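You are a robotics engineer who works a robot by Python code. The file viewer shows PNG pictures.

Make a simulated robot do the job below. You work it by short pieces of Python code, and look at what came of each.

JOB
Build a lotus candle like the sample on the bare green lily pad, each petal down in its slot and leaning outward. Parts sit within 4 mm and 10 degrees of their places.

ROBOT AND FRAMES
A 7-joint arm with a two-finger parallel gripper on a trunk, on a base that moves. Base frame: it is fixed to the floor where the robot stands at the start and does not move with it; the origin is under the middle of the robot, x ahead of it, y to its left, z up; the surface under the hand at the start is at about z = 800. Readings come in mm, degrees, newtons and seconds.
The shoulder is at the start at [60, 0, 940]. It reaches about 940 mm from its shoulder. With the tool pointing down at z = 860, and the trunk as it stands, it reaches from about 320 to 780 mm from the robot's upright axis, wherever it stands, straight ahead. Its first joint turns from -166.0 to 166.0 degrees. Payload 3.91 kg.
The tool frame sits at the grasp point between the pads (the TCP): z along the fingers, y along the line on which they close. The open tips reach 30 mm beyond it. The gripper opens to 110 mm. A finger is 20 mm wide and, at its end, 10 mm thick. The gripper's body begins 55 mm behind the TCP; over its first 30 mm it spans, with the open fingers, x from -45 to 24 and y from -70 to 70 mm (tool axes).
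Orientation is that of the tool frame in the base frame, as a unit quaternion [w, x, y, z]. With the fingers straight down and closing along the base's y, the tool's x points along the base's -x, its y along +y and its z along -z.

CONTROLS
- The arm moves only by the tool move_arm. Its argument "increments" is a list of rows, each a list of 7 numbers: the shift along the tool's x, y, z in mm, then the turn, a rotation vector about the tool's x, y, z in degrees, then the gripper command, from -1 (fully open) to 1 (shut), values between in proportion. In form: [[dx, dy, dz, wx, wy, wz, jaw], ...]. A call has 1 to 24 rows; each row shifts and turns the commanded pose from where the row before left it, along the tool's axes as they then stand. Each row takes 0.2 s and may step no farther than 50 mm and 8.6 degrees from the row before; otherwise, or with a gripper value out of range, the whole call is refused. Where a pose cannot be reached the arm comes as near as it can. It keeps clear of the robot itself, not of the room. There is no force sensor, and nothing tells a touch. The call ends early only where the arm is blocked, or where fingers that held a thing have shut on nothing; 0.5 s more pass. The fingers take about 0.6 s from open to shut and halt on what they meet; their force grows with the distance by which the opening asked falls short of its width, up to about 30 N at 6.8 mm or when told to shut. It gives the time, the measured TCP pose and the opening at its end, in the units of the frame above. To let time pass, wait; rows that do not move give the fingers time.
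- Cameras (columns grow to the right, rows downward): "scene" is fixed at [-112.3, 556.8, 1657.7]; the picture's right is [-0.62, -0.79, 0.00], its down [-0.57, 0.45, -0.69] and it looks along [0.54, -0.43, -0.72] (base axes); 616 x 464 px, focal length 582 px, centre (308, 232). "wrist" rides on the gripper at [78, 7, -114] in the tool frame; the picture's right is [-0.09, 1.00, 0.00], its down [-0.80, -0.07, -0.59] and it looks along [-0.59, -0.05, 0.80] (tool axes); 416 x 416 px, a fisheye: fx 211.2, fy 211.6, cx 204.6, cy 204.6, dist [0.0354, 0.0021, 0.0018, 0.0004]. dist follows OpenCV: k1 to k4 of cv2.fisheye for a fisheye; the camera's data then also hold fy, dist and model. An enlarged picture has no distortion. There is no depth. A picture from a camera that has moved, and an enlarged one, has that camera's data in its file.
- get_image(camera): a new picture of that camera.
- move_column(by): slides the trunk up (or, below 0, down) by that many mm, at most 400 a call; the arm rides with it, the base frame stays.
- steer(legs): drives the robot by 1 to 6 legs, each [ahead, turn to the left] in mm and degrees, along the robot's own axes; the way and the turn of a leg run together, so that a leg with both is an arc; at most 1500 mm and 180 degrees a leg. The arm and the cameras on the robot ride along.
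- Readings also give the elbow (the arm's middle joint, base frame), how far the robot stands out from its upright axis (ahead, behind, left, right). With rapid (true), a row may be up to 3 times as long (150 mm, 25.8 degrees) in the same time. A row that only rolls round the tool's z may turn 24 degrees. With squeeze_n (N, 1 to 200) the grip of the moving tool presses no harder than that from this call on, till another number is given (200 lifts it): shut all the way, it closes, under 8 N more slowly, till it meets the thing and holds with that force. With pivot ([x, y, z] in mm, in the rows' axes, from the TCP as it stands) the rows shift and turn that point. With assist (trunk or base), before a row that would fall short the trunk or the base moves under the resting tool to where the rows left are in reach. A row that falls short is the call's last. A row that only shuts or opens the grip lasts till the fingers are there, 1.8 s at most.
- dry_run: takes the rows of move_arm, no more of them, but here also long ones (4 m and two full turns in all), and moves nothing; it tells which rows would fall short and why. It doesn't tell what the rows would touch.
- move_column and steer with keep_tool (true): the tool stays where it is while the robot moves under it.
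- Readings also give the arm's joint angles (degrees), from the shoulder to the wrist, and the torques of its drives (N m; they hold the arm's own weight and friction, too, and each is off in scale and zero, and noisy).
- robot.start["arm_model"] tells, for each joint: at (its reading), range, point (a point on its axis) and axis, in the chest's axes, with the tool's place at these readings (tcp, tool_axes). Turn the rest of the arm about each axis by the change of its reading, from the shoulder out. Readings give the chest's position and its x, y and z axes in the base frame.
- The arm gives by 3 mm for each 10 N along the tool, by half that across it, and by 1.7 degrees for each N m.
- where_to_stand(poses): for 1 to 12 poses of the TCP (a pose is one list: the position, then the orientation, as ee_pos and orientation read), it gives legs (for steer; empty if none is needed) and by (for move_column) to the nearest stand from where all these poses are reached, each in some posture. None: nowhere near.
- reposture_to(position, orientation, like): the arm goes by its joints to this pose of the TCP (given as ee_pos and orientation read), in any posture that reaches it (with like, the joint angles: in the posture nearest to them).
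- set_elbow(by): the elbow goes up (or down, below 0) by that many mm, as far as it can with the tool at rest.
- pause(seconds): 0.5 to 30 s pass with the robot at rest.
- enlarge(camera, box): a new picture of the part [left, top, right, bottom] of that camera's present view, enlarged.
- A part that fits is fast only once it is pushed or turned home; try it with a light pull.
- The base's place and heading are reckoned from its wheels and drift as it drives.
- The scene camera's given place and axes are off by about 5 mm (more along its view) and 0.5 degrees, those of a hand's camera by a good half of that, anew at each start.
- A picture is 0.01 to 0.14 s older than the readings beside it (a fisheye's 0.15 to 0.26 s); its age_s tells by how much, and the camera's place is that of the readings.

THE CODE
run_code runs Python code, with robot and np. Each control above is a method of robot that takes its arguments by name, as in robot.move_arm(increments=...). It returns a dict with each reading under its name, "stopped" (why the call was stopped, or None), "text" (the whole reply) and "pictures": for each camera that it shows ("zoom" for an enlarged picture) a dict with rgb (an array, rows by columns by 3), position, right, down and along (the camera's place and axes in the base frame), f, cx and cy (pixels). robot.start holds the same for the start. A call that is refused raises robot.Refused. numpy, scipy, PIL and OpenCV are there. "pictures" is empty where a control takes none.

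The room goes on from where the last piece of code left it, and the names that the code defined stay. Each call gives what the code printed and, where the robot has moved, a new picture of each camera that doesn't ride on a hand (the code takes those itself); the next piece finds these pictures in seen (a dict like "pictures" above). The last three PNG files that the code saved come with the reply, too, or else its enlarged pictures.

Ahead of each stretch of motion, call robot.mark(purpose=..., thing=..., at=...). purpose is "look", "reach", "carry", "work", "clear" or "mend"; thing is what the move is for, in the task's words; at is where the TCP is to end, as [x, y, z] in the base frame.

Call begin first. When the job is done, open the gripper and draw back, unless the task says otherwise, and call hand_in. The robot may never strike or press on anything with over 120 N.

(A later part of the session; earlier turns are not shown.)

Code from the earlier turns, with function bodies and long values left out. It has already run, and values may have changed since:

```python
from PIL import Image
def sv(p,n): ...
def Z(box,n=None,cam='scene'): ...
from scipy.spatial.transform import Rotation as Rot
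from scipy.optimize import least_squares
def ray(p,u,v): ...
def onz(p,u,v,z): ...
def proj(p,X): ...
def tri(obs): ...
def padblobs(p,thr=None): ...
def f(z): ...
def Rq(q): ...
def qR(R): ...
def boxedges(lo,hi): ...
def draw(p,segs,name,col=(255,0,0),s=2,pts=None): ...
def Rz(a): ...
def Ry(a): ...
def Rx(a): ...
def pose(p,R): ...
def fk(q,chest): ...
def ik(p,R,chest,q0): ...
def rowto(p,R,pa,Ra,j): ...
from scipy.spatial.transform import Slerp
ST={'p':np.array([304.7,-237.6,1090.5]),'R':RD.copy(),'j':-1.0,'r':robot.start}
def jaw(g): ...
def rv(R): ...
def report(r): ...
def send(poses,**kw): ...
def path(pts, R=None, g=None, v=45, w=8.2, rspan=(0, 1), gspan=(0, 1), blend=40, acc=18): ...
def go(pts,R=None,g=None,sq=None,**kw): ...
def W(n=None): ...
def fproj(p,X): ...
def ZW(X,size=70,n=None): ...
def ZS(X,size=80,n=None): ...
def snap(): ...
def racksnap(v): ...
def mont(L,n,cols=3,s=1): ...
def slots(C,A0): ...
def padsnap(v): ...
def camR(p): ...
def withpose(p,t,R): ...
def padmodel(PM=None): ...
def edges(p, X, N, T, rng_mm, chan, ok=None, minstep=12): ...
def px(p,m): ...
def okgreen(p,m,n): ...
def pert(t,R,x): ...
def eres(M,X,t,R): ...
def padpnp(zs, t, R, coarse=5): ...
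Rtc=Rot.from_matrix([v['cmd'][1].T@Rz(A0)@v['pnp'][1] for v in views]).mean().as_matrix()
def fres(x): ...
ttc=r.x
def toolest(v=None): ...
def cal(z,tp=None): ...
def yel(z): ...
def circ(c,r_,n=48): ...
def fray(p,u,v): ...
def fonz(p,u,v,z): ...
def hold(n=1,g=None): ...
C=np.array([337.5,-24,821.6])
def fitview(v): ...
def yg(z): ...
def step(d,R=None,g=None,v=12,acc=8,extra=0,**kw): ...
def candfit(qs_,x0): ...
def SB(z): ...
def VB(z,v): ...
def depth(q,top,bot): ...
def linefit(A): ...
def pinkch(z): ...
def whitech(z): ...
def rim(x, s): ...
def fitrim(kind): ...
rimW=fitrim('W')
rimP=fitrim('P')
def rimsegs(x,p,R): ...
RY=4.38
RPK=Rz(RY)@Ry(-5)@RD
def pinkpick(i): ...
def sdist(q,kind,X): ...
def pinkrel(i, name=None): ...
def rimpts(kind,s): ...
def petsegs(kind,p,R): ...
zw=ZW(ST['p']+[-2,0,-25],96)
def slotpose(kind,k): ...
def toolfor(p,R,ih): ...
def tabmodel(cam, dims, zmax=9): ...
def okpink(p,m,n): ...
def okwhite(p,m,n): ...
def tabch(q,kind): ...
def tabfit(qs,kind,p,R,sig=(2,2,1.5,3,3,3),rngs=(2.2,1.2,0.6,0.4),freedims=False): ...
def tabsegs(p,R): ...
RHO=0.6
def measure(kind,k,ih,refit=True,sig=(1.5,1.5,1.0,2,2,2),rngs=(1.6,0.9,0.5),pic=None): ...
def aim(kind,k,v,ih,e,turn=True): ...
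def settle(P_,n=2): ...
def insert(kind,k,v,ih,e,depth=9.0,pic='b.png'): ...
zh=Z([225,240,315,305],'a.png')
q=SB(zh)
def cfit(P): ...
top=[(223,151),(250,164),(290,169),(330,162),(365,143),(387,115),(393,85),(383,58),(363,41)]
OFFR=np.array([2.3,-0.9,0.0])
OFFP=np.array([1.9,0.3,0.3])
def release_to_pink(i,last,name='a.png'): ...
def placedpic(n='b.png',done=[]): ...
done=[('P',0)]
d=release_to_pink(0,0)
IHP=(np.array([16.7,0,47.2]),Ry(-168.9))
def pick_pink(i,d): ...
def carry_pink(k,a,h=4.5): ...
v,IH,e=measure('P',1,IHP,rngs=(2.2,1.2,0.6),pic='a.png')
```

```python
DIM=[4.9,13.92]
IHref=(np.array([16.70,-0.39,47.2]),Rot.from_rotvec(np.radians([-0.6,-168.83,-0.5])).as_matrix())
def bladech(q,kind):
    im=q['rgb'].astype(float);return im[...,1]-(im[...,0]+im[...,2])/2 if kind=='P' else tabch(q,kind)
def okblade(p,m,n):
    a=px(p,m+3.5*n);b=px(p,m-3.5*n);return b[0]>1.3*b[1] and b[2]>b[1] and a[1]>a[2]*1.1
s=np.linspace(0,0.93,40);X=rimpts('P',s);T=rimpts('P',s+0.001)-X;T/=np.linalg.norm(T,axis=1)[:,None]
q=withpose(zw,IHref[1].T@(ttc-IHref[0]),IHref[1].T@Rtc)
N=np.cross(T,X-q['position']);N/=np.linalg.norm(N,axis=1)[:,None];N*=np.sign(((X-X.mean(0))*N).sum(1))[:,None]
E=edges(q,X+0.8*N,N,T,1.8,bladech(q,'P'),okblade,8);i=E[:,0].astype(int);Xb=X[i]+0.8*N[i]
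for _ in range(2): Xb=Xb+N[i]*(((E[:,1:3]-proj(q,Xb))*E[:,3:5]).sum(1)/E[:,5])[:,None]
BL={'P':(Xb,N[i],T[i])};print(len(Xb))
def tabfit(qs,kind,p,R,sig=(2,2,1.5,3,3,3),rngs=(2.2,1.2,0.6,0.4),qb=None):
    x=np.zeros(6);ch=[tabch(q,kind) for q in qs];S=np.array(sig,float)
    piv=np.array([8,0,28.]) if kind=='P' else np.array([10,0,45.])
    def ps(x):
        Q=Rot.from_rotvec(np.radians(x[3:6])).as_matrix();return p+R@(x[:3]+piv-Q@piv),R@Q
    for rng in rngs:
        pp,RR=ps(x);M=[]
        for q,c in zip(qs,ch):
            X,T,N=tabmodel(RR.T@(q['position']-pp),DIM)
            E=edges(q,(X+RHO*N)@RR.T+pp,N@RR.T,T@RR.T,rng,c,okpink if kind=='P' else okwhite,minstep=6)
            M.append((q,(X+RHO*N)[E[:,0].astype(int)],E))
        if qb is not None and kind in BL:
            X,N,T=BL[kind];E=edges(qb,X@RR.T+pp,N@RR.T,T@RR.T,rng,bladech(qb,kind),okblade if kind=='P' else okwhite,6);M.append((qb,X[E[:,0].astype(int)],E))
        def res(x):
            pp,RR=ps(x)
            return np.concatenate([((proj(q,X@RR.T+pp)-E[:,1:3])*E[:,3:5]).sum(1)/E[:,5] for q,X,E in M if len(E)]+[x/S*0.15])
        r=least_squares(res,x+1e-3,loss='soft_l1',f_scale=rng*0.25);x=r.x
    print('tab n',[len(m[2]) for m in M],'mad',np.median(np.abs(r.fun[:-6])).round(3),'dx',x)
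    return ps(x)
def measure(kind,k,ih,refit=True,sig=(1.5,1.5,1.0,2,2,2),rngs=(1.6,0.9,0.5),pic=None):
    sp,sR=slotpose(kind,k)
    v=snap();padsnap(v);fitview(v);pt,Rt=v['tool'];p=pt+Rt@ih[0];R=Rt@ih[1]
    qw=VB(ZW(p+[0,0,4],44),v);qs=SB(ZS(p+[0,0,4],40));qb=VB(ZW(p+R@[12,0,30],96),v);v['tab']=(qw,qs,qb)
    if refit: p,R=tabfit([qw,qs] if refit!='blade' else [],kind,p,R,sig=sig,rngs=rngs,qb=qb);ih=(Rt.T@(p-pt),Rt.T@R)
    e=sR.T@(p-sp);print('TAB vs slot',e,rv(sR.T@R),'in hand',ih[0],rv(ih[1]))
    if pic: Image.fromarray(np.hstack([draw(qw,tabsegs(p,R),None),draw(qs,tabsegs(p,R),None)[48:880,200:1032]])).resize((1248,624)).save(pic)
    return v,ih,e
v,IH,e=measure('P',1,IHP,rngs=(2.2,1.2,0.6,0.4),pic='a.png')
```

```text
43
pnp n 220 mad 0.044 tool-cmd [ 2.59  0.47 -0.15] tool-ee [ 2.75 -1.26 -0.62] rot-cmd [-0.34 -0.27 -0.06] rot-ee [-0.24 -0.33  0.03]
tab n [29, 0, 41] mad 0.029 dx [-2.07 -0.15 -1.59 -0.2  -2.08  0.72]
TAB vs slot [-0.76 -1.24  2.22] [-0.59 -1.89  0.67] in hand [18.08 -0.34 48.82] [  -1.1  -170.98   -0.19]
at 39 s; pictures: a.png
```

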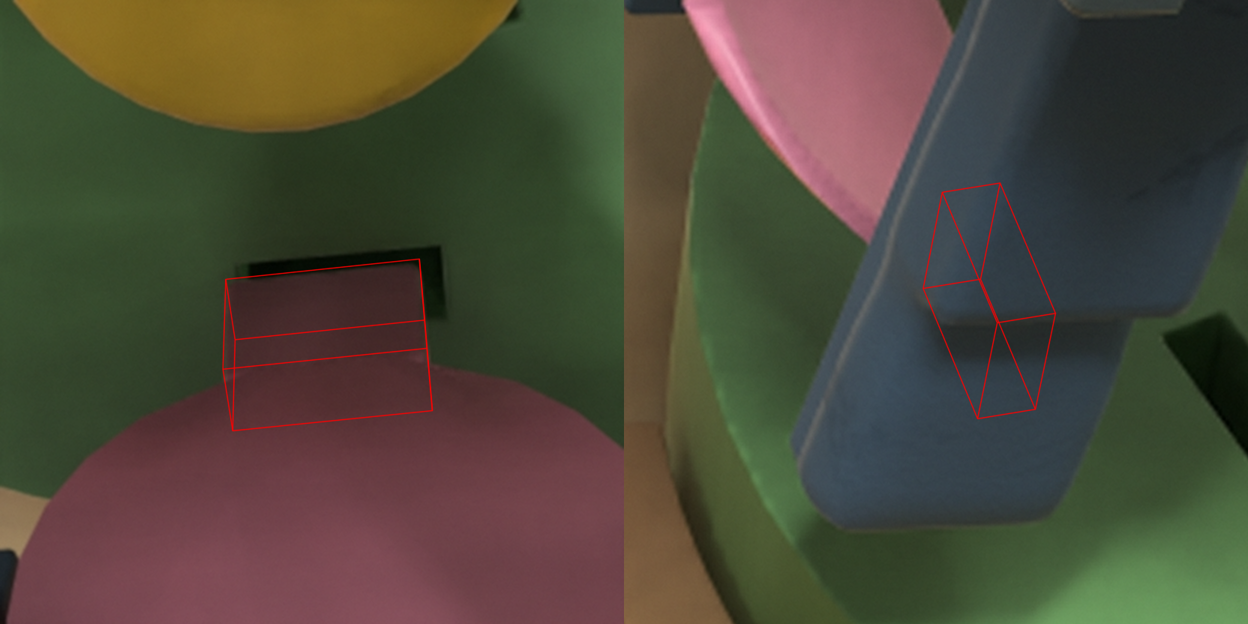

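```python
def insert(kind,k,v,ih,e,depth=9.0,pic='b.png'):
    c0,cR=aim(kind,k,v,ih,[0,0,min(e[2],max(1.0,e[2]-1.5))],False);c1,_=aim(kind,k,v,ih,[0,0,-depth],False)
    P_=[(c0+(c1-c0)*t,cR,ST['j']) for t in (0,0.2,0.5,0.82,1,1)]
    r=send(P_);return measure(kind,k,ih,'blade' if kind in BL else False,sig=(2,2,2,3,3,3),rngs=(2.5,1.2,0.6),pic=pic)
def align_insert(kind,k,v,ih,e,tol=0.55):
    for n in range(3):
        if np.abs(e[:2]).max()<tol and e[2]<3.2: break
        cp,cR=aim(kind,k,v,ih,[0,0,1.8],n==0);r=send(settle(path([cp],cR,v=4,acc=4)))
        v,ih,e=measure(kind,k,ih,sig=(.5,.5,.5,1,1,1),rngs=(0.9,0.5),pic='a.png')
    assert np.abs(e[:2]).max()<tol
    return insert(kind,k,v,ih,e)
v,IH,e=align_insert('P',1,v,IH,e)
```

```text
t 40.2 pos [359.2, 27.1, 874.8] err [-0.38 -0.04  0.2 ] rot err [-0.06 -0.24 -0.11] gap 44.0 stop None
   q [7.7, -12.7, 6.0, 127.4, 11.3, 62.3, -70.3] tau [-0.71, -4.32, 0.35, -8.22, 0.08, -0.04, 0.0] chest [-0.1, -0.4, 810.1]
pnp n 224 mad 0.046 tool-cmd [ 3.08 -0.57  0.17] tool-ee [ 3.47 -0.53 -0.03] rot-cmd [ 0.26 -0.26 -0.18] rot-ee [ 0.32 -0.02 -0.07]
tab n [30, 0, 40] mad 0.031 dx [-0.06 -0.    0.04  0.03 -0.11  0.08]
TAB vs slot [-0.25 -0.63  2.04] [ 0.3  -0.65 -0.06] in hand [18.08 -0.34 48.8 ] [  -1.22 -171.09   -0.14]
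t 40.9 pos [360.9, 28.3, 874.2] err [ 1.77  0.66 -0.16] rot err [-0.06 -0.24 -0.11] gap 44.0 stop None
   q [7.7, -12.6, 6.0, 127.5, 11.3, 62.1, -70.4] tau [-0.39, -5.35, -0.05, -7.94, 0.2, 0.03, -0.02] chest [0.0, -0.4, 810.1]
pnp n 225 mad 0.044 tool-cmd [ 3.6  -0.81 -0.81] tool-ee [ 1.83 -1.47 -0.66] rot-cmd [-0.11 -0.19 -0.06] rot-ee [-0.04  0.05  0.05]
tab n [30, 0, 40] mad 0.031 dx [-0.07  0.07  0.17 -0.21  0.05 -0.11]
TAB vs slot [-0.4  -0.69  1.06] [-0.   -0.24 -0.05] in hand [18.14 -0.35 48.61] [  -1.07 -171.04   -0.46]
t 41.6 pos [359.1, 28.5, 875.6] err [0.42 0.2  0.5 ] rot err [-0.06 -0.24 -0.11] gap 44.0 stop None
   q [7.6, -12.9, 6.1, 127.5, 11.3, 62.3, -70.2] tau [-0.28, -5.18, 0.01, -8.09, 0.17, 0.05, -0.05] chest [0.0, -0.4, 810.1]
pnp n 226 mad 0.045 tool-cmd [ 3.08 -0.61 -0.49] tool-ee [ 2.66 -0.81 -0.99] rot-cmd [-0.17 -0.18 -0.07] rot-ee [-0.11  0.06  0.04]
tab n [30, 0, 40] mad 0.039 dx [ 0.03 -0.08 -0.13  0.17 -0.1   0.15]
TAB vs slot [-0.01  0.53  1.99] [ 0.14 -0.28  0.09] in hand [18.08 -0.37 48.77] [  -1.28 -171.14   -0.2 ]
t 42.9 pos [359.4, 28.0, 863.6] err [ 0.24 -0.09 -0.51] rot err [-0.06 -0.24 -0.11] gap 44.0 stop None
   q [7.5, -12.2, 6.1, 128.9, 11.4, 60.3, -70.5] tau [-0.28, -4.86, -0.21, -7.67, 0.27, 0.12, -0.08] chest [0.1, -0.4, 810.1]
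pnp n 189 mad 0.043 tool-cmd [ 2.63 -0.49  0.67] tool-ee [ 2.39 -0.41  1.18] rot-cmd [-0.11 -0.2  -0.08] rot-ee [-0.05  0.04  0.03]
tab n [40] mad 0.017 dx [-0.1   0.03  0.14 -0.76  0.04 -0.11]
TAB vs slot [-0.16  0.14 -7.71] [-0.61 -0.29 -0.04] in hand [18.18 -0.69 48.6 ] [  -1.2  -171.1    -1.35]
at 43 s; pictures: scene, a.png, b.png
```

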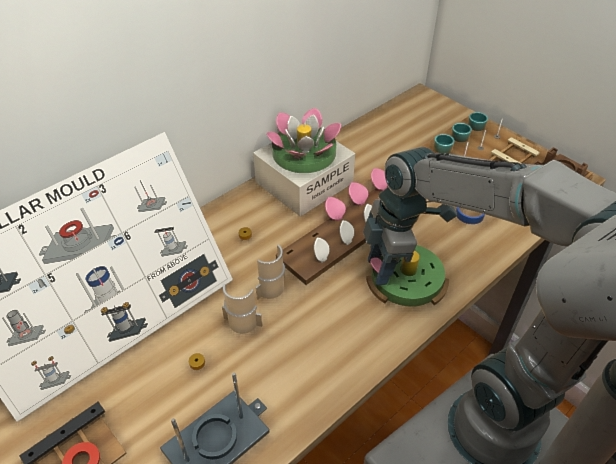

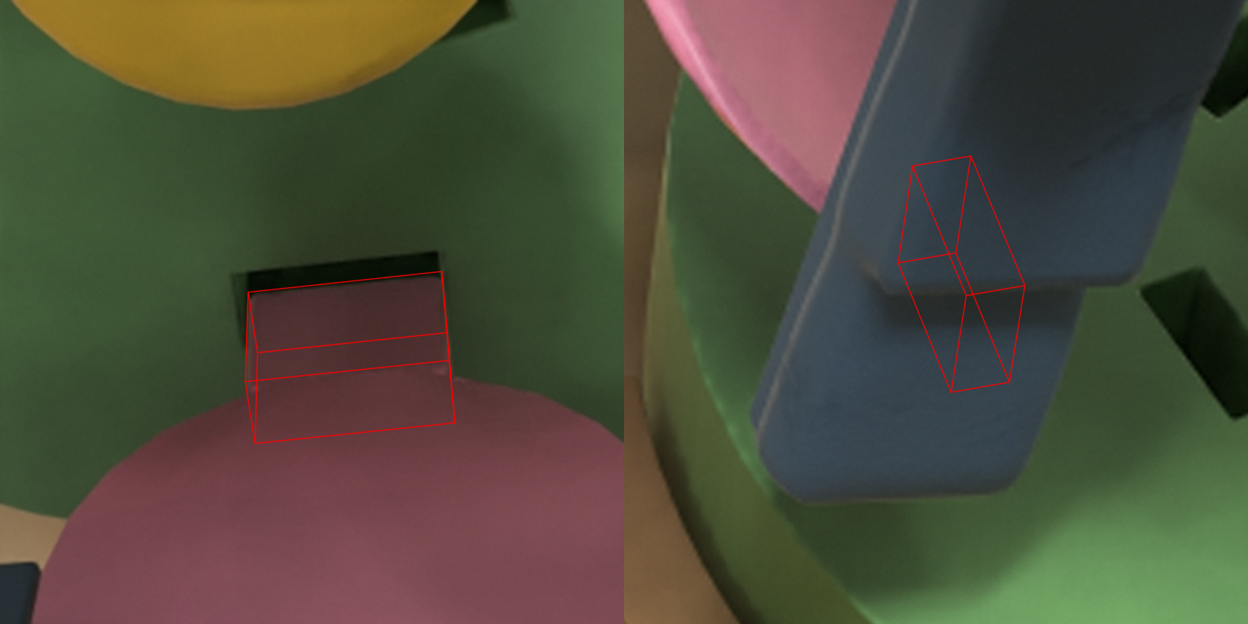

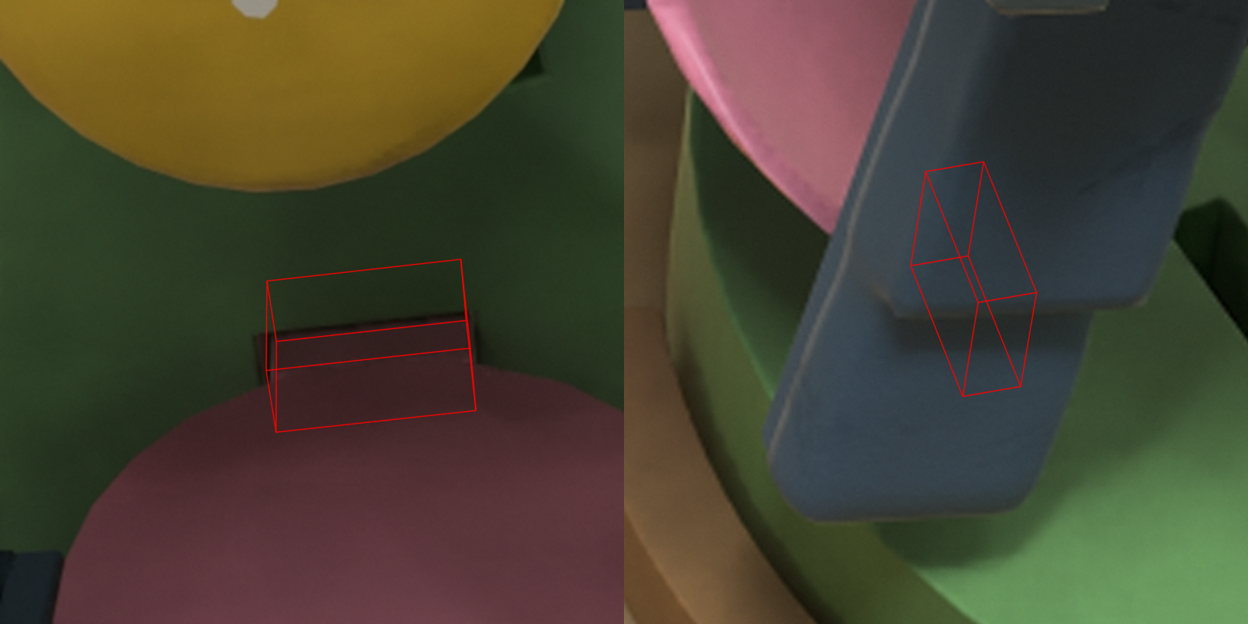

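```python
def slowend(P_,fr=(0.6,0.9,1.0)):
    a,b=P_[-2],P_[-1];return P_[:-1]+[(a[0]+(b[0]-a[0])*f,b[1],b[2]) for f in fr]
def release_to_pink(i,last,name='a.png'):
    robot.mark(purpose='clear',thing='pink petal',at=list(map(float,ST['p']+[0,0,50])))
    r=send(hold(1,50.5))
    tp=pinkpick(i)-OFFR
    robot.mark(purpose='reach',thing='pink petal',at=list(map(float,tp)))
    a=last;R0_=ST['R'];Rl=Rz(-a)@R0_;sl=Slerp([0,1],Rot.from_matrix([Rl,RPK]))
    pts=[ST['p']*[1,1,0]+[0,0,925],tp*[1,1,0]+[0,0,925],tp]
    L=np.linalg.norm(np.diff([ST['p']]+pts,axis=0),axis=1).sum()-14
    P_=path(pts,R=lambda t:Rz(a*(1-t))@sl(t).as_matrix(),g=57,rspan=(42/L,1-105/L),gspan=(50/L,0.7),blend=20,acc=12)
    r=send(settle(slowend(P_),1));return pinkrel(i,name)
def pick_pink(i,d2):
    dd=Rz(-RY)@(pinkpick(i)+d2-ST['p']);print('left to centre',dd)
    assert np.abs(dd).max()<4
    big=abs(dd[1])>0.5 or abs(dd[0])>2
    p=ST['p']+Rz(RY)@(dd*[0.6,0.9,0]) if big else ST['p']
    r=send(([(p,RPK,ST['j'])] if big else [])+[(p,RPK,1.0)],squeeze_n=12)
    assert 41<r['finger_gap']<46
def carry_pink(k,a,h=4.5):
    sp,sR=slotpose('P',k);tp,tR=toolfor(sp+[0,0,h],sR,IHP);tp=tp-OFFP
    robot.mark(purpose='carry',thing='pink petal',at=list(map(float,tp-[0,0,h+9])))
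    sl=Slerp([0,1],Rot.from_matrix([ST['R'],Rz(-a)@tR]))
    pts=[ST['p']+Rz(RY)@[1.2,0,14],ST['p']*[1,1,0]+[0,0,938],tp*[1,1,0]+[0,0,938],tp]
    L=np.linalg.norm(np.diff([ST['p']]+pts,axis=0),axis=1).sum()-14
    P_=path(pts,R=lambda t:Rz(a*t)@sl(t).as_matrix(),rspan=(115/L,1-40/L),blend=20,acc=11)
    check(P_);return send(settle(slowend(P_),1))
def check(P_):
    rows=[];p,R=ST['p'],ST['R']
    for pp,RR,j in P_[::-1][::2][::-1]: rows.append(rowto(pp,RR,p,R,j));p,R=pp,RR
    t=robot.dry_run(increments=rows)['text'];print(len(P_),t);assert 'every row is in reach' in t
done.append(('P',1))
d=release_to_pink(2,60);placedpic('b.png',done)
```

```text
t 43.5 pos [359.3, 28.1, 863.5] err [ 0.14  0.01 -0.61] rot err [-0.06 -0.24 -0.11] gap 50.9 stop None
   q [7.5, -12.2, 6.1, 128.9, 11.4, 60.3, -70.5] tau [-0.21, -5.29, 0.17, -7.85, 0.19, 0.07, -0.04] chest [0.0, -0.4, 810.1]
t 47.0 pos [537.1, -12.6, 854.4] err [-0.15  0.82  0.17] rot err [ 0.16 -0.16 -0.13] gap 56.9 stop None
   q [10.7, 13.7, 10.5, 101.2, -2.2, 60.3, -3.8] tau [-0.16, -15.71, 0.71, -7.9, 0.05, -0.01, -0.04] chest [0.0, -0.4, 810.1]
petal offset [-2.15  0.19  0.  ] 0.16
at 47 s; pictures: scene, a.png, b.png
```

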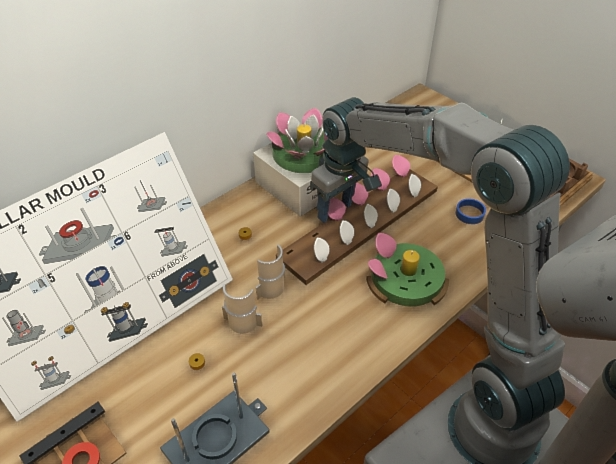

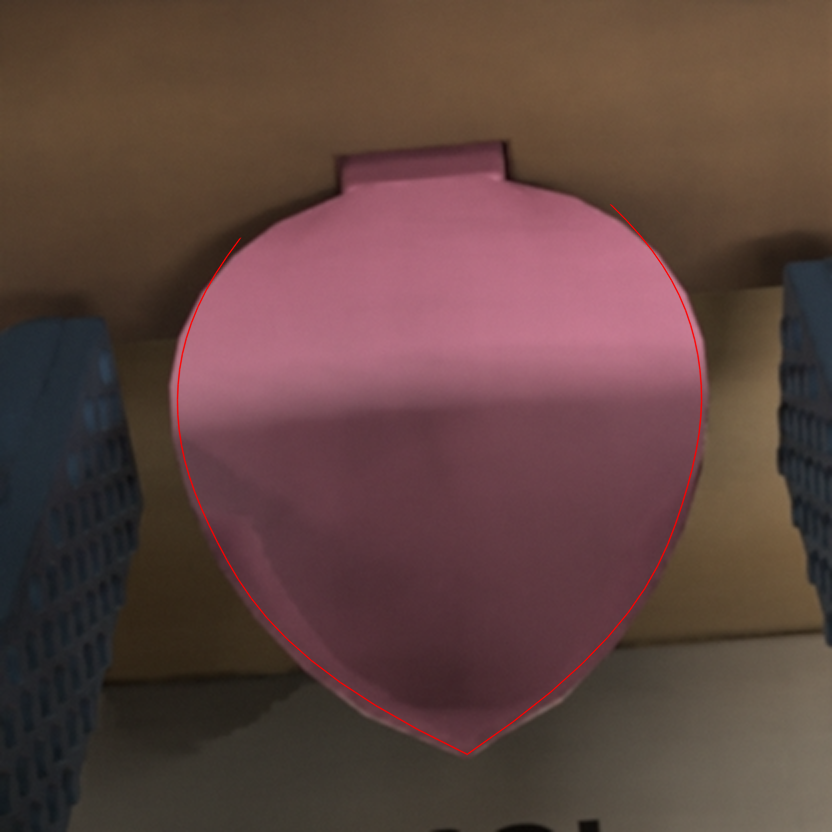

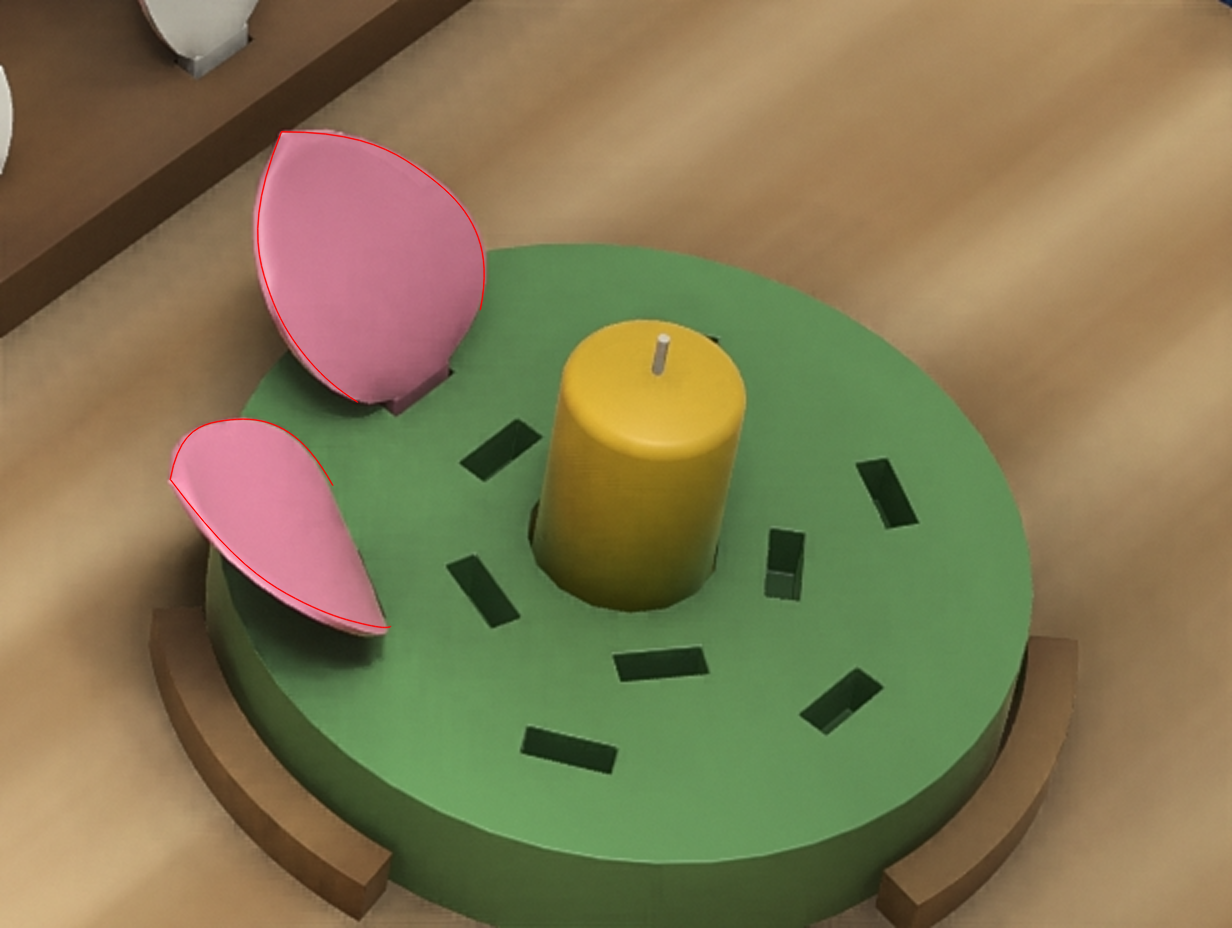

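```python
OFFP=np.array([2.4,0.1,0.0]);IHP=(np.array([17.0,-0.3,47.8]),Ry(-169.7))
pick_pink(2,d);carry_pink(2,120,h=4)
v,IH,e=measure('P',2,IHP,rngs=(2.2,1.2,0.6,0.4),pic='a.png');w=W('b.png')
```

```text
left to centre [ 0.09 -0.72  0.  ]
t 48.2 pos [537.2, -12.7, 854.4] err [-0.16  1.36  0.17] rot err [ 0.16 -0.16 -0.13] gap 43.6 stop None
   q [10.7, 13.7, 10.5, 101.2, -2.2, 60.3, -3.8] tau [-0.67, -14.97, 0.75, -7.89, 0.03, 0.0, 0.01] chest [0.0, -0.5, 810.1]
22 every row is in reach
t 53.7 pos [304.7, 21.9, 876.9] err [1.02 0.64 1.23] rot err [-0.22  0.07 -0.19] gap 43.6 stop None
   q [2.4, -16.2, 0.7, 130.3, 8.8, 72.3, -129.1] tau [-0.4, -3.84, 0.3, -7.82, 0.16, 0.24, -0.05] chest [0.0, -0.4, 809.9]
pnp n 196 mad 0.041 tool-cmd [ 3.54  0.78 -0.62] tool-ee [ 2.52  0.14 -1.85] rot-cmd [-0.04 -0.3  -0.12] rot-ee [ 0.18 -0.37  0.07]
tab n [28, 28, 42] mad 0.044 dx [ 1.31  0.35 -1.82 -1.35  1.54  0.29]
TAB vs slot [ 0.3  -1.86  1.82] [-1.58  1.73  0.17] in hand [16.73 -0.65 49.46] [  -0.61 -168.15   -1.95]
at 54 s; pictures: scene, a.png, b.png
```

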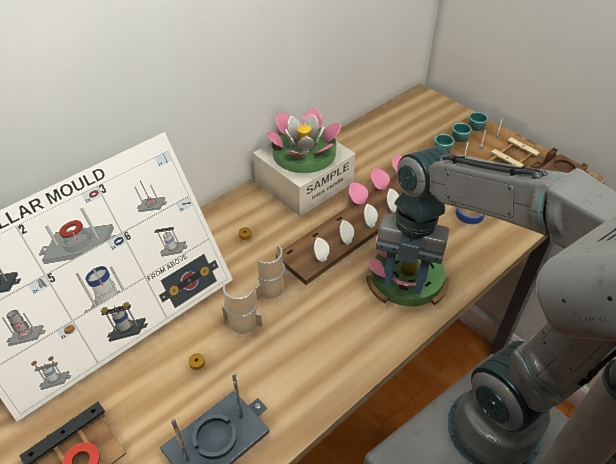

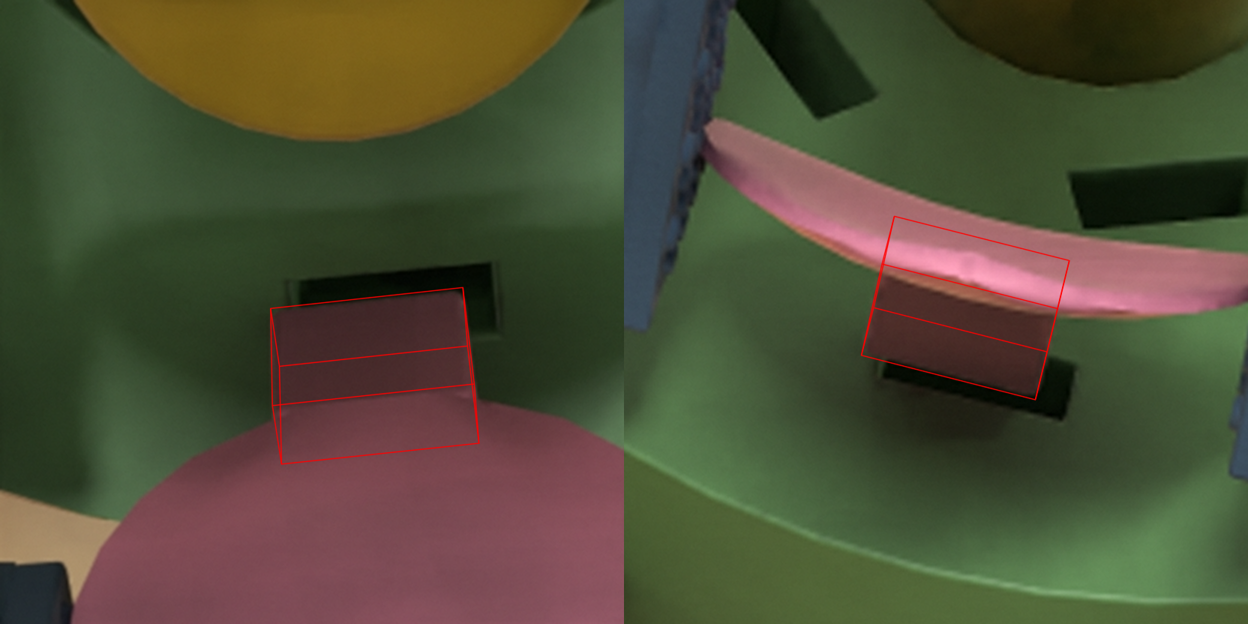

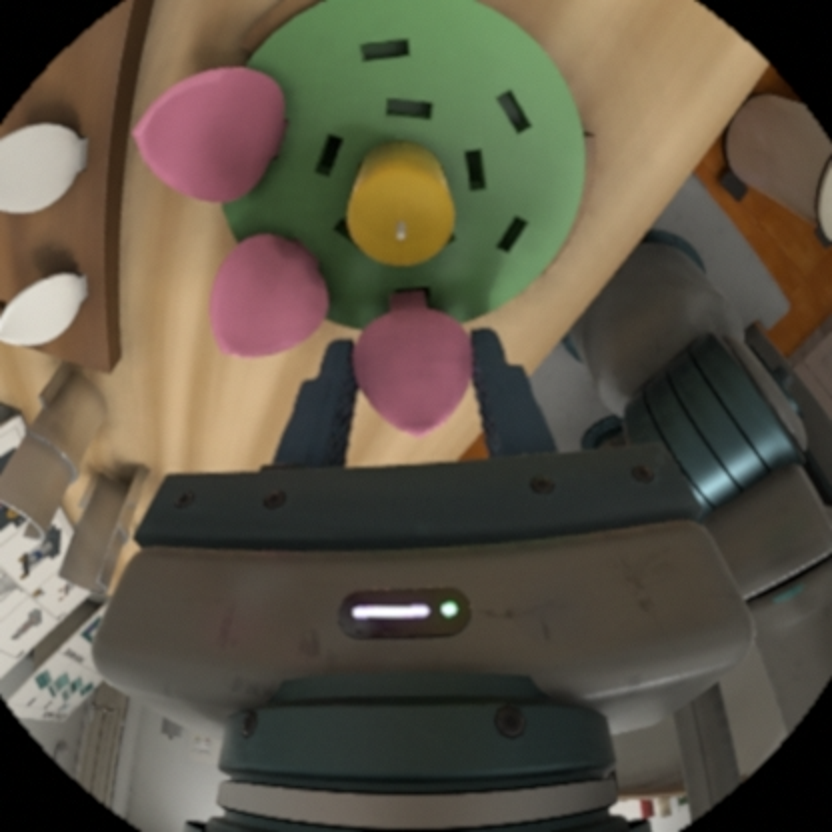

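```python
v,IH,e=align_insert('P',2,v,IH,e,tol=0.8)
```

```text
t 54.4 pos [304.4, 20.4, 876.1] err [0.01 0.92 0.24] rot err [ 0.11 -0.32 -0.04] gap 43.7 stop None
   q [2.5, -15.0, 0.0, 129.4, 9.2, 74.1, -129.9] tau [-0.27, -4.81, 0.24, -7.52, 0.14, 0.17, 0.0] chest [-0.1, -0.4, 809.9]
pnp n 185 mad 0.058 tool-cmd [ 4.19  0.61 -0.12] tool-ee [ 4.17 -0.31 -0.36] rot-cmd [ 0.35 -0.51  0.11] rot-ee [ 0.24 -0.2   0.14]
tab n [25, 30, 42] mad 0.092 dx [ 0.09  0.1  -0.09  0.96  0.04 -0.62]
TAB vs slot [-0.25 -0.16  2.19] [ 0.56 -0.16 -0.39] in hand [16.68  0.01 49.57] [   0.45 -168.12   -0.64]
t 55.7 pos [305.0, 22.0, 865.0] err [0.89 2.4  0.33] rot err [ 0.11 -0.32 -0.04] gap 43.9 stop None
   q [2.4, -14.4, -0.1, 130.8, 9.3, 72.1, -130.2] tau [-0.44, -4.01, 0.27, -7.33, 0.19, 0.2, -0.05] chest [0.0, -0.4, 809.9]
pnp n 157 mad 0.058 tool-cmd [3.83 0.72 1.13] tool-ee [ 2.94 -1.68  0.81] rot-cmd [ 0.18 -0.66  0.03] rot-ee [ 0.07 -0.35  0.06]
tab n [42] mad 0.018 dx [-0.36 -0.17  0.34  0.29  0.65  1.58]
TAB vs slot [-0.58 -0.04 -7.29] [0.82 0.71 1.11] in hand [17.25 -0.24 49.  ] [  -1.81 -167.46    0.03]
at 56 s; pictures: scene, a.png, b.png
```

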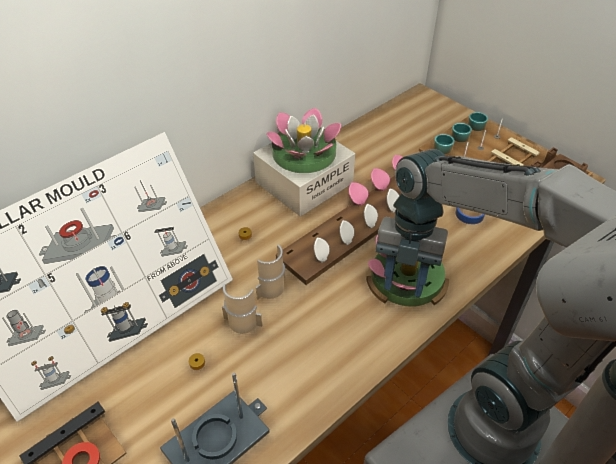

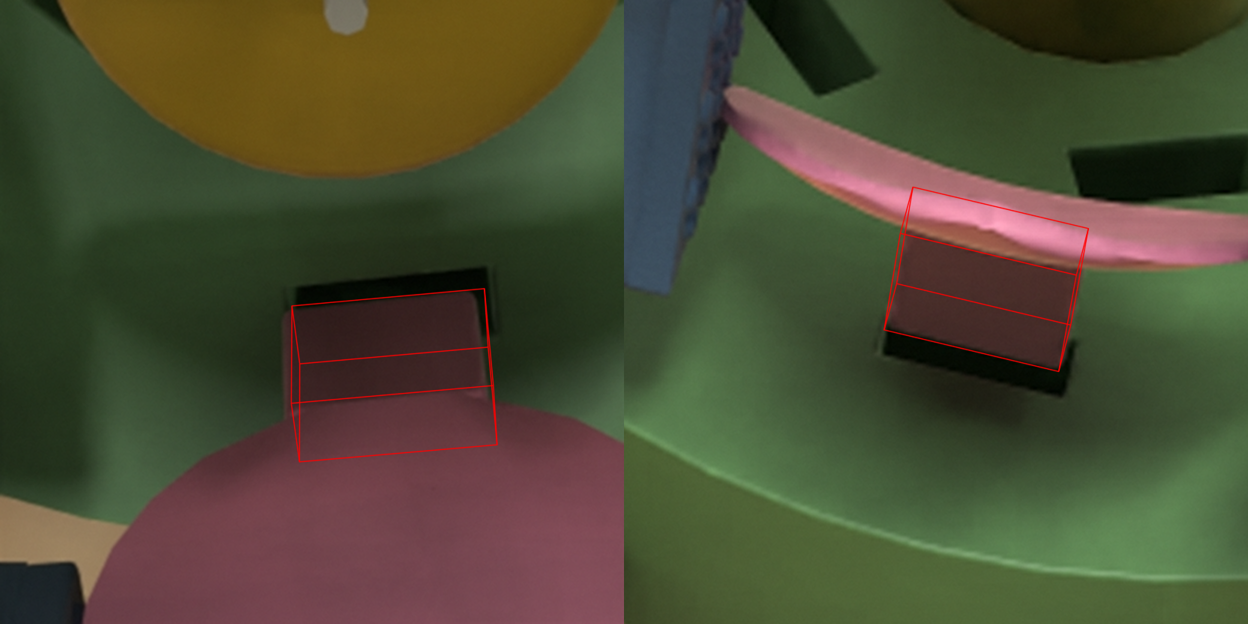

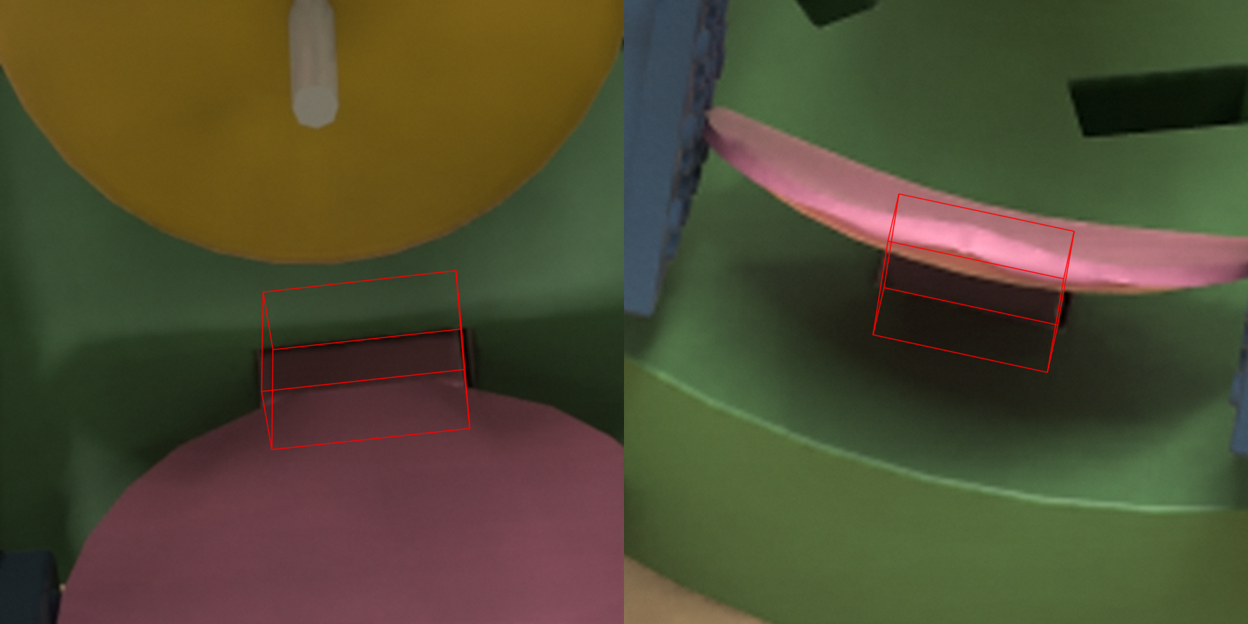

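```python
done.append(('P',2));OFFR=np.array([2.3,-0.3,0.0])
d=release_to_pink(3,120);placedpic('b.png',done)
```

```text
t 56.3 pos [305.0, 22.0, 864.9] err [0.89 2.4  0.23] rot err [ 0.11 -0.32 -0.04] gap 50.4 stop None
   q [2.4, -14.4, -0.1, 130.8, 9.3, 72.1, -130.2] tau [-0.08, -4.12, 0.27, -7.54, 0.18, 0.23, -0.04] chest [0.0, -0.4, 809.9]
t 61.7 pos [542.8, -80.6, 854.7] err [0.35 1.22 0.47] rot err [-0.07 -0.05 -0.14] gap 56.4 stop None
   q [14.8, 15.4, 5.8, 98.6, -0.4, 61.2, -13.3] tau [-0.25, -16.07, 0.64, -8.44, 0.04, 0.06, -0.04] chest [-0.4, -1.1, 809.7]
petal offset [-1.3  -0.22  0.  ] 0.09
at 62 s; pictures: scene, a.png, b.png
```

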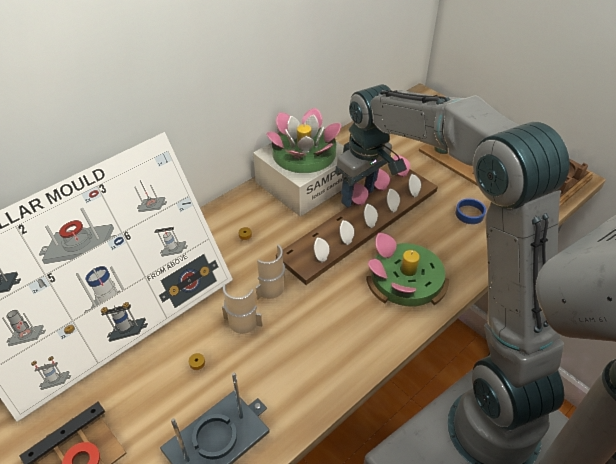

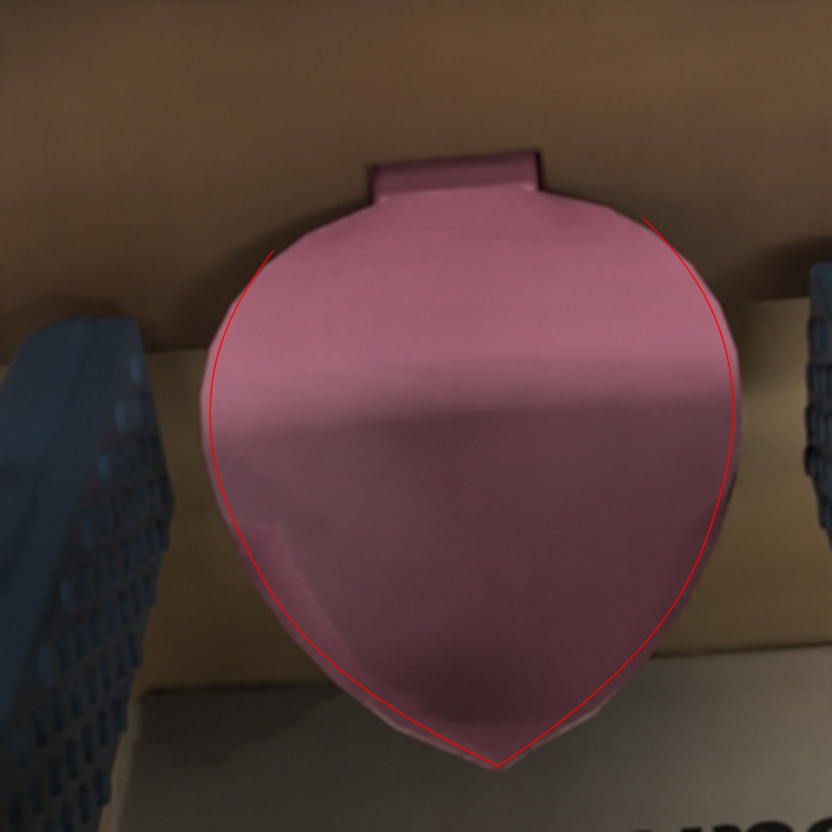

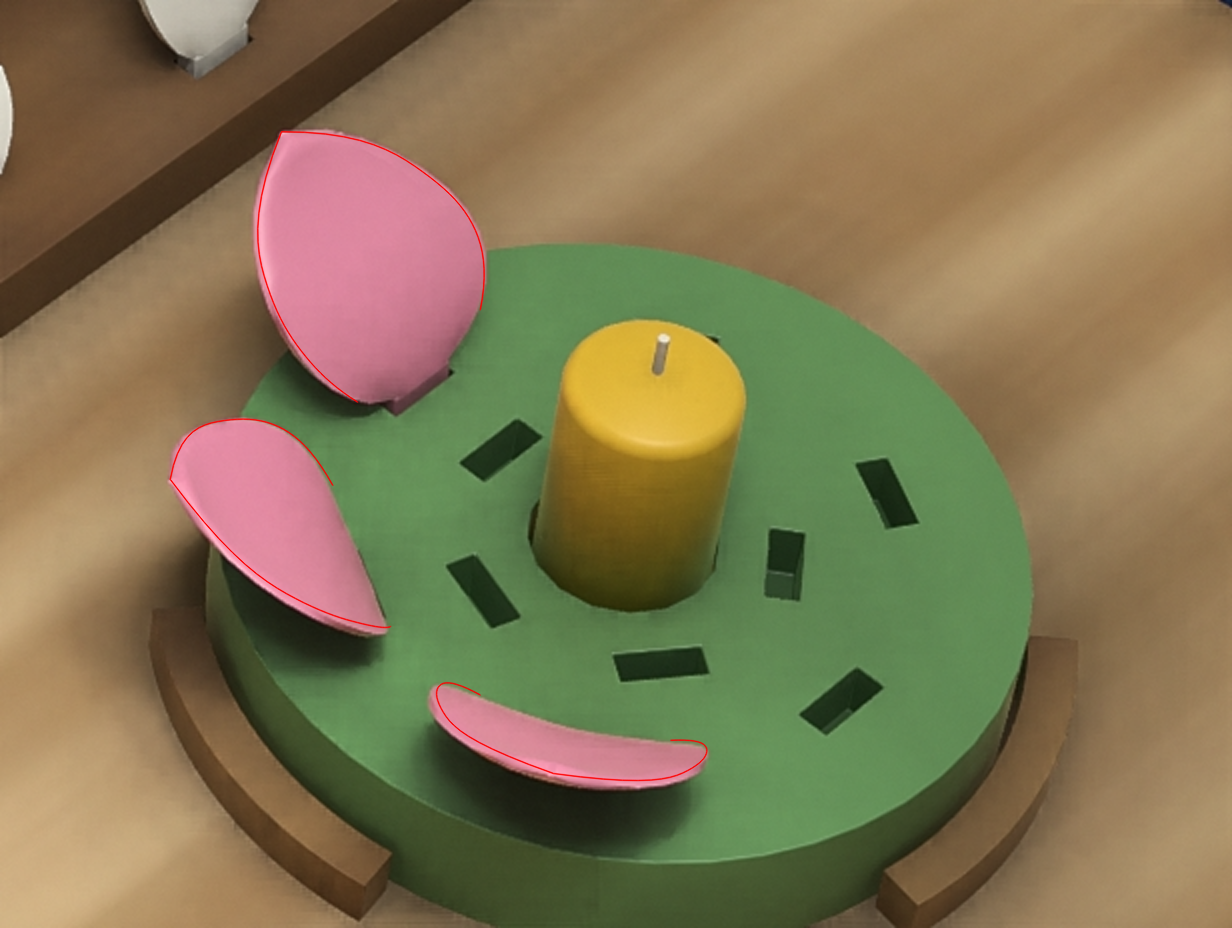

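```python
OFFP=np.array([3.3,0.5,0.0]);IHP=(np.array([16.7,-0.3,48.5]),Ry(-169.3))
pick_pink(3,d);carry_pink(3,-180,h=4)
v,IH,e=measure('P',3,IHP,rngs=(2.2,1.2,0.6,0.4),pic='a.png');w=W('b.png')
```

```text
left to centre [ 0.95 -0.6   0.  ]
t 63.0 pos [542.9, -82.1, 854.4] err [-0.16  0.21  0.17] rot err [-0.07  0.06 -0.14] gap 43.9 stop None
   q [14.8, 15.6, 5.8, 98.4, -0.5, 61.3, -13.3] tau [-0.34, -15.76, 0.71, -7.91, 0.06, 0.02, -0.08] chest [-0.4, -1.1, 809.7]
30 every row is in reach
t 70.2 pos [279.9, -28.9, 876.7] err [-0.08  0.07  0.34] rot err [-0.02 -0.14  0.21] gap 43.9 stop None
   q [28.3, -18.3, 17.6, 130.9, 2.6, 76.8, 162.6] tau [-0.4, -2.59, -0.49, -7.6, 0.01, 0.2, 0.01] chest [-0.4, -1.0, 809.7]
pnp n 194 mad 0.072 tool-cmd [ 4.12  1.06 -0.12] tool-ee [ 4.2   0.98 -0.47] rot-cmd [ 0.21 -0.09  0.21] rot-ee [ 0.23  0.04 -0.  ]
tab n [30, 0, 26] mad 0.022 dx [-0.41  0.21  0.35  0.48  0.94  0.39]
TAB vs slot [-1.82 -0.31  4.38] [0.28 1.04 0.6 ] in hand [17.46  0.09 47.86] [  -0.51 -168.36    0.76]
at 70 s; pictures: scene, a.png, b.png
```

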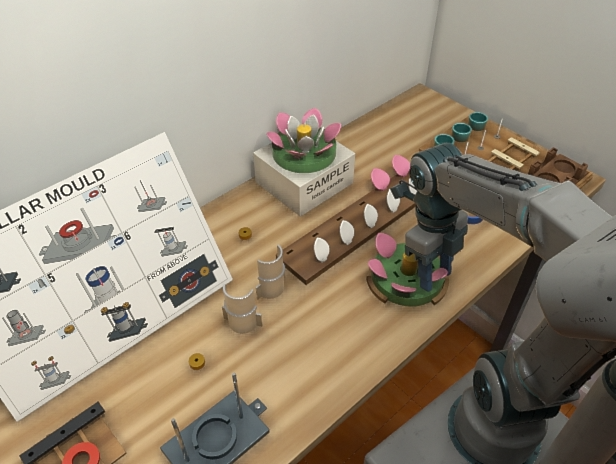

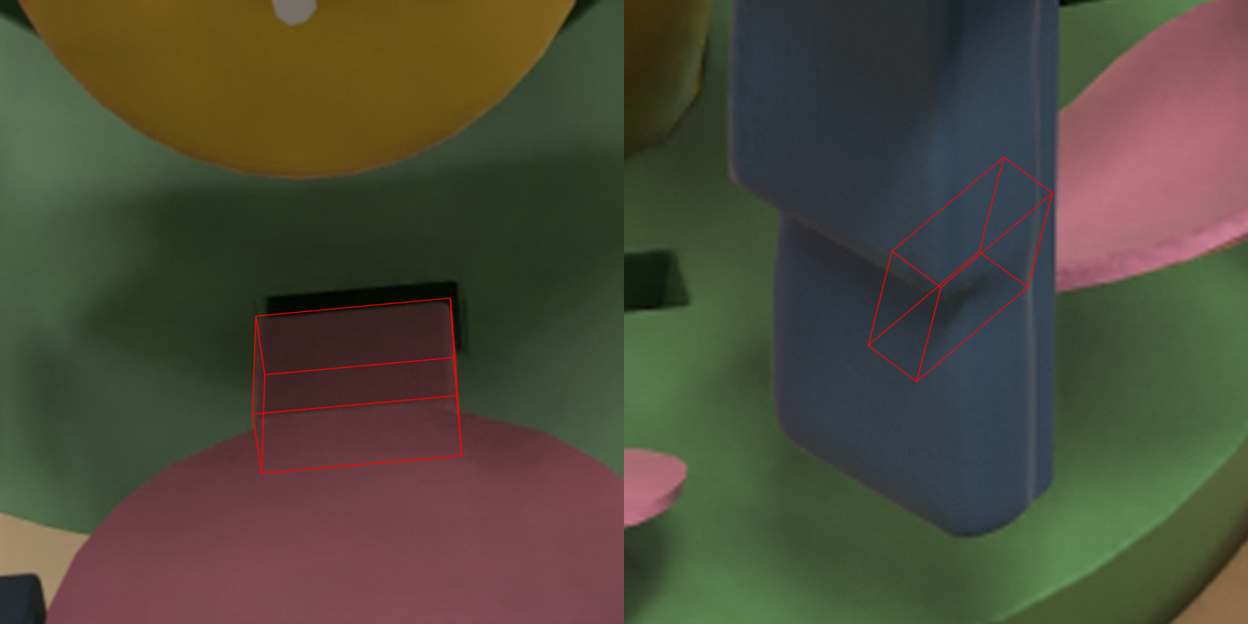

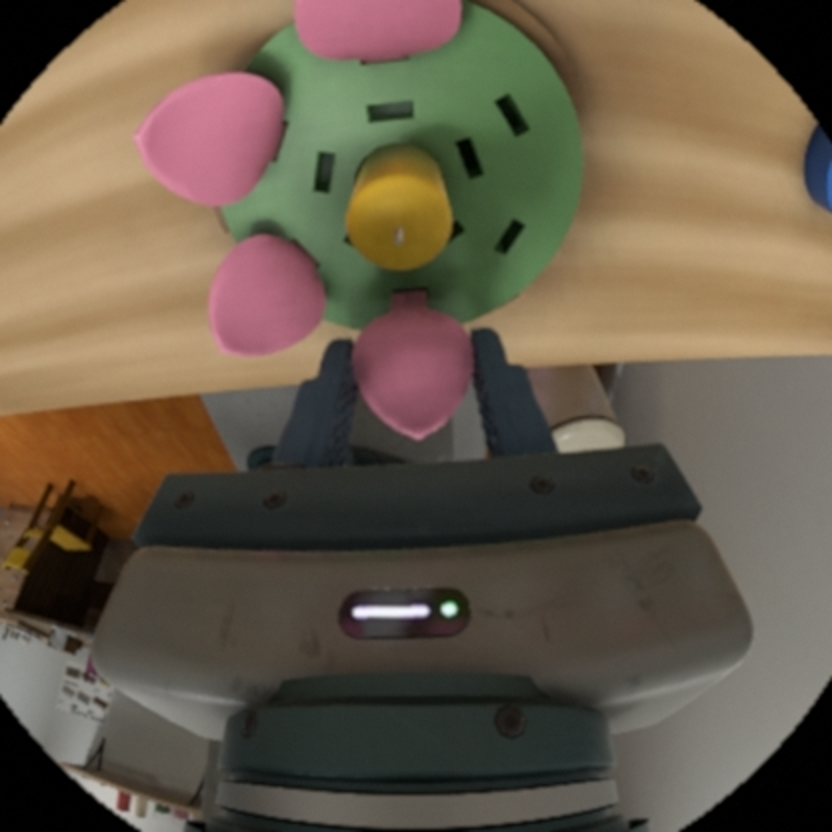

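```python
def align_insert(kind,k,v,ih,e,tol=0.8):
    for n in range(3):
        ang=np.abs(rv(slotpose(kind,k)[1].T@v['tool'][1]@ih[1])).max()
        if np.abs(e[:2]).max()<tol and e[2]<4.2 and ang<2.5: break
        cp,cR=aim(kind,k,v,ih,[0,0,2.0],ang>2);r=send(settle(path([cp],cR,v=4,acc=4),3 if ang>2 else 2))
        v,ih,e=measure(kind,k,ih,sig=(.3,.3,.3,.5,.5,.5),rngs=(0.9,0.5),pic='a.png')
    assert np.abs(e[:2]).max()<tol
    return insert(kind,k,v,ih,e,depth=9.3)
v,IH,e=align_insert('P',3,v,IH,e)
```

```text
t 71.1 pos [279.1, -28.8, 874.5] err [0.91 0.62 0.52] rot err [-0.02 -0.14  0.21] gap 43.9 stop None
   q [28.3, -18.4, 17.6, 131.4, 2.7, 76.5, 162.5] tau [-0.25, -2.21, -0.27, -7.77, -0.02, 0.27, -0.03] chest [-0.4, -1.0, 809.7]
pnp n 175 mad 0.077 tool-cmd [4.5  1.66 0.25] tool-ee [ 3.59  1.04 -0.27] rot-cmd [0.23 0.09 0.15] rot-ee [ 0.25  0.23 -0.06]
tab n [30, 0, 28] mad 0.026 dx [-0.04  0.02  0.08 -0.03  0.04  0.07]
TAB vs slot [-0.32 -0.59  2.43] [0.22 0.9  0.61] in hand [17.5   0.09 47.77] [  -0.62 -168.32    0.73]
t 72.4 pos [278.5, -29.5, 862.5] err [0.59 0.54 0.26] rot err [-0.02 -0.14  0.21] gap 43.9 stop None
   q [28.3, -17.8, 17.9, 132.9, 2.6, 74.3, 162.8] tau [-0.43, -2.6, -0.41, -7.47, 0.05, 0.19, -0.06] chest [-0.4, -1.0, 809.7]
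pnp n 145 mad 0.071 tool-cmd [4.23 2.66 0.16] tool-ee [ 3.64  2.13 -0.1 ] rot-cmd [-0.52 -0.72  0.37] rot-ee [-0.5  -0.58  0.16]
tab n [32] mad 0.022 dx [-0.26 -0.01  0.25  0.41  0.3   0.49]
TAB vs slot [-0.86 -0.23 -8.98] [1.45 1.96 1.32] in hand [17.84  0.21 47.4 ] [  -1.27 -168.01    1.41]
at 72 s; pictures: scene, a.png, b.png
```

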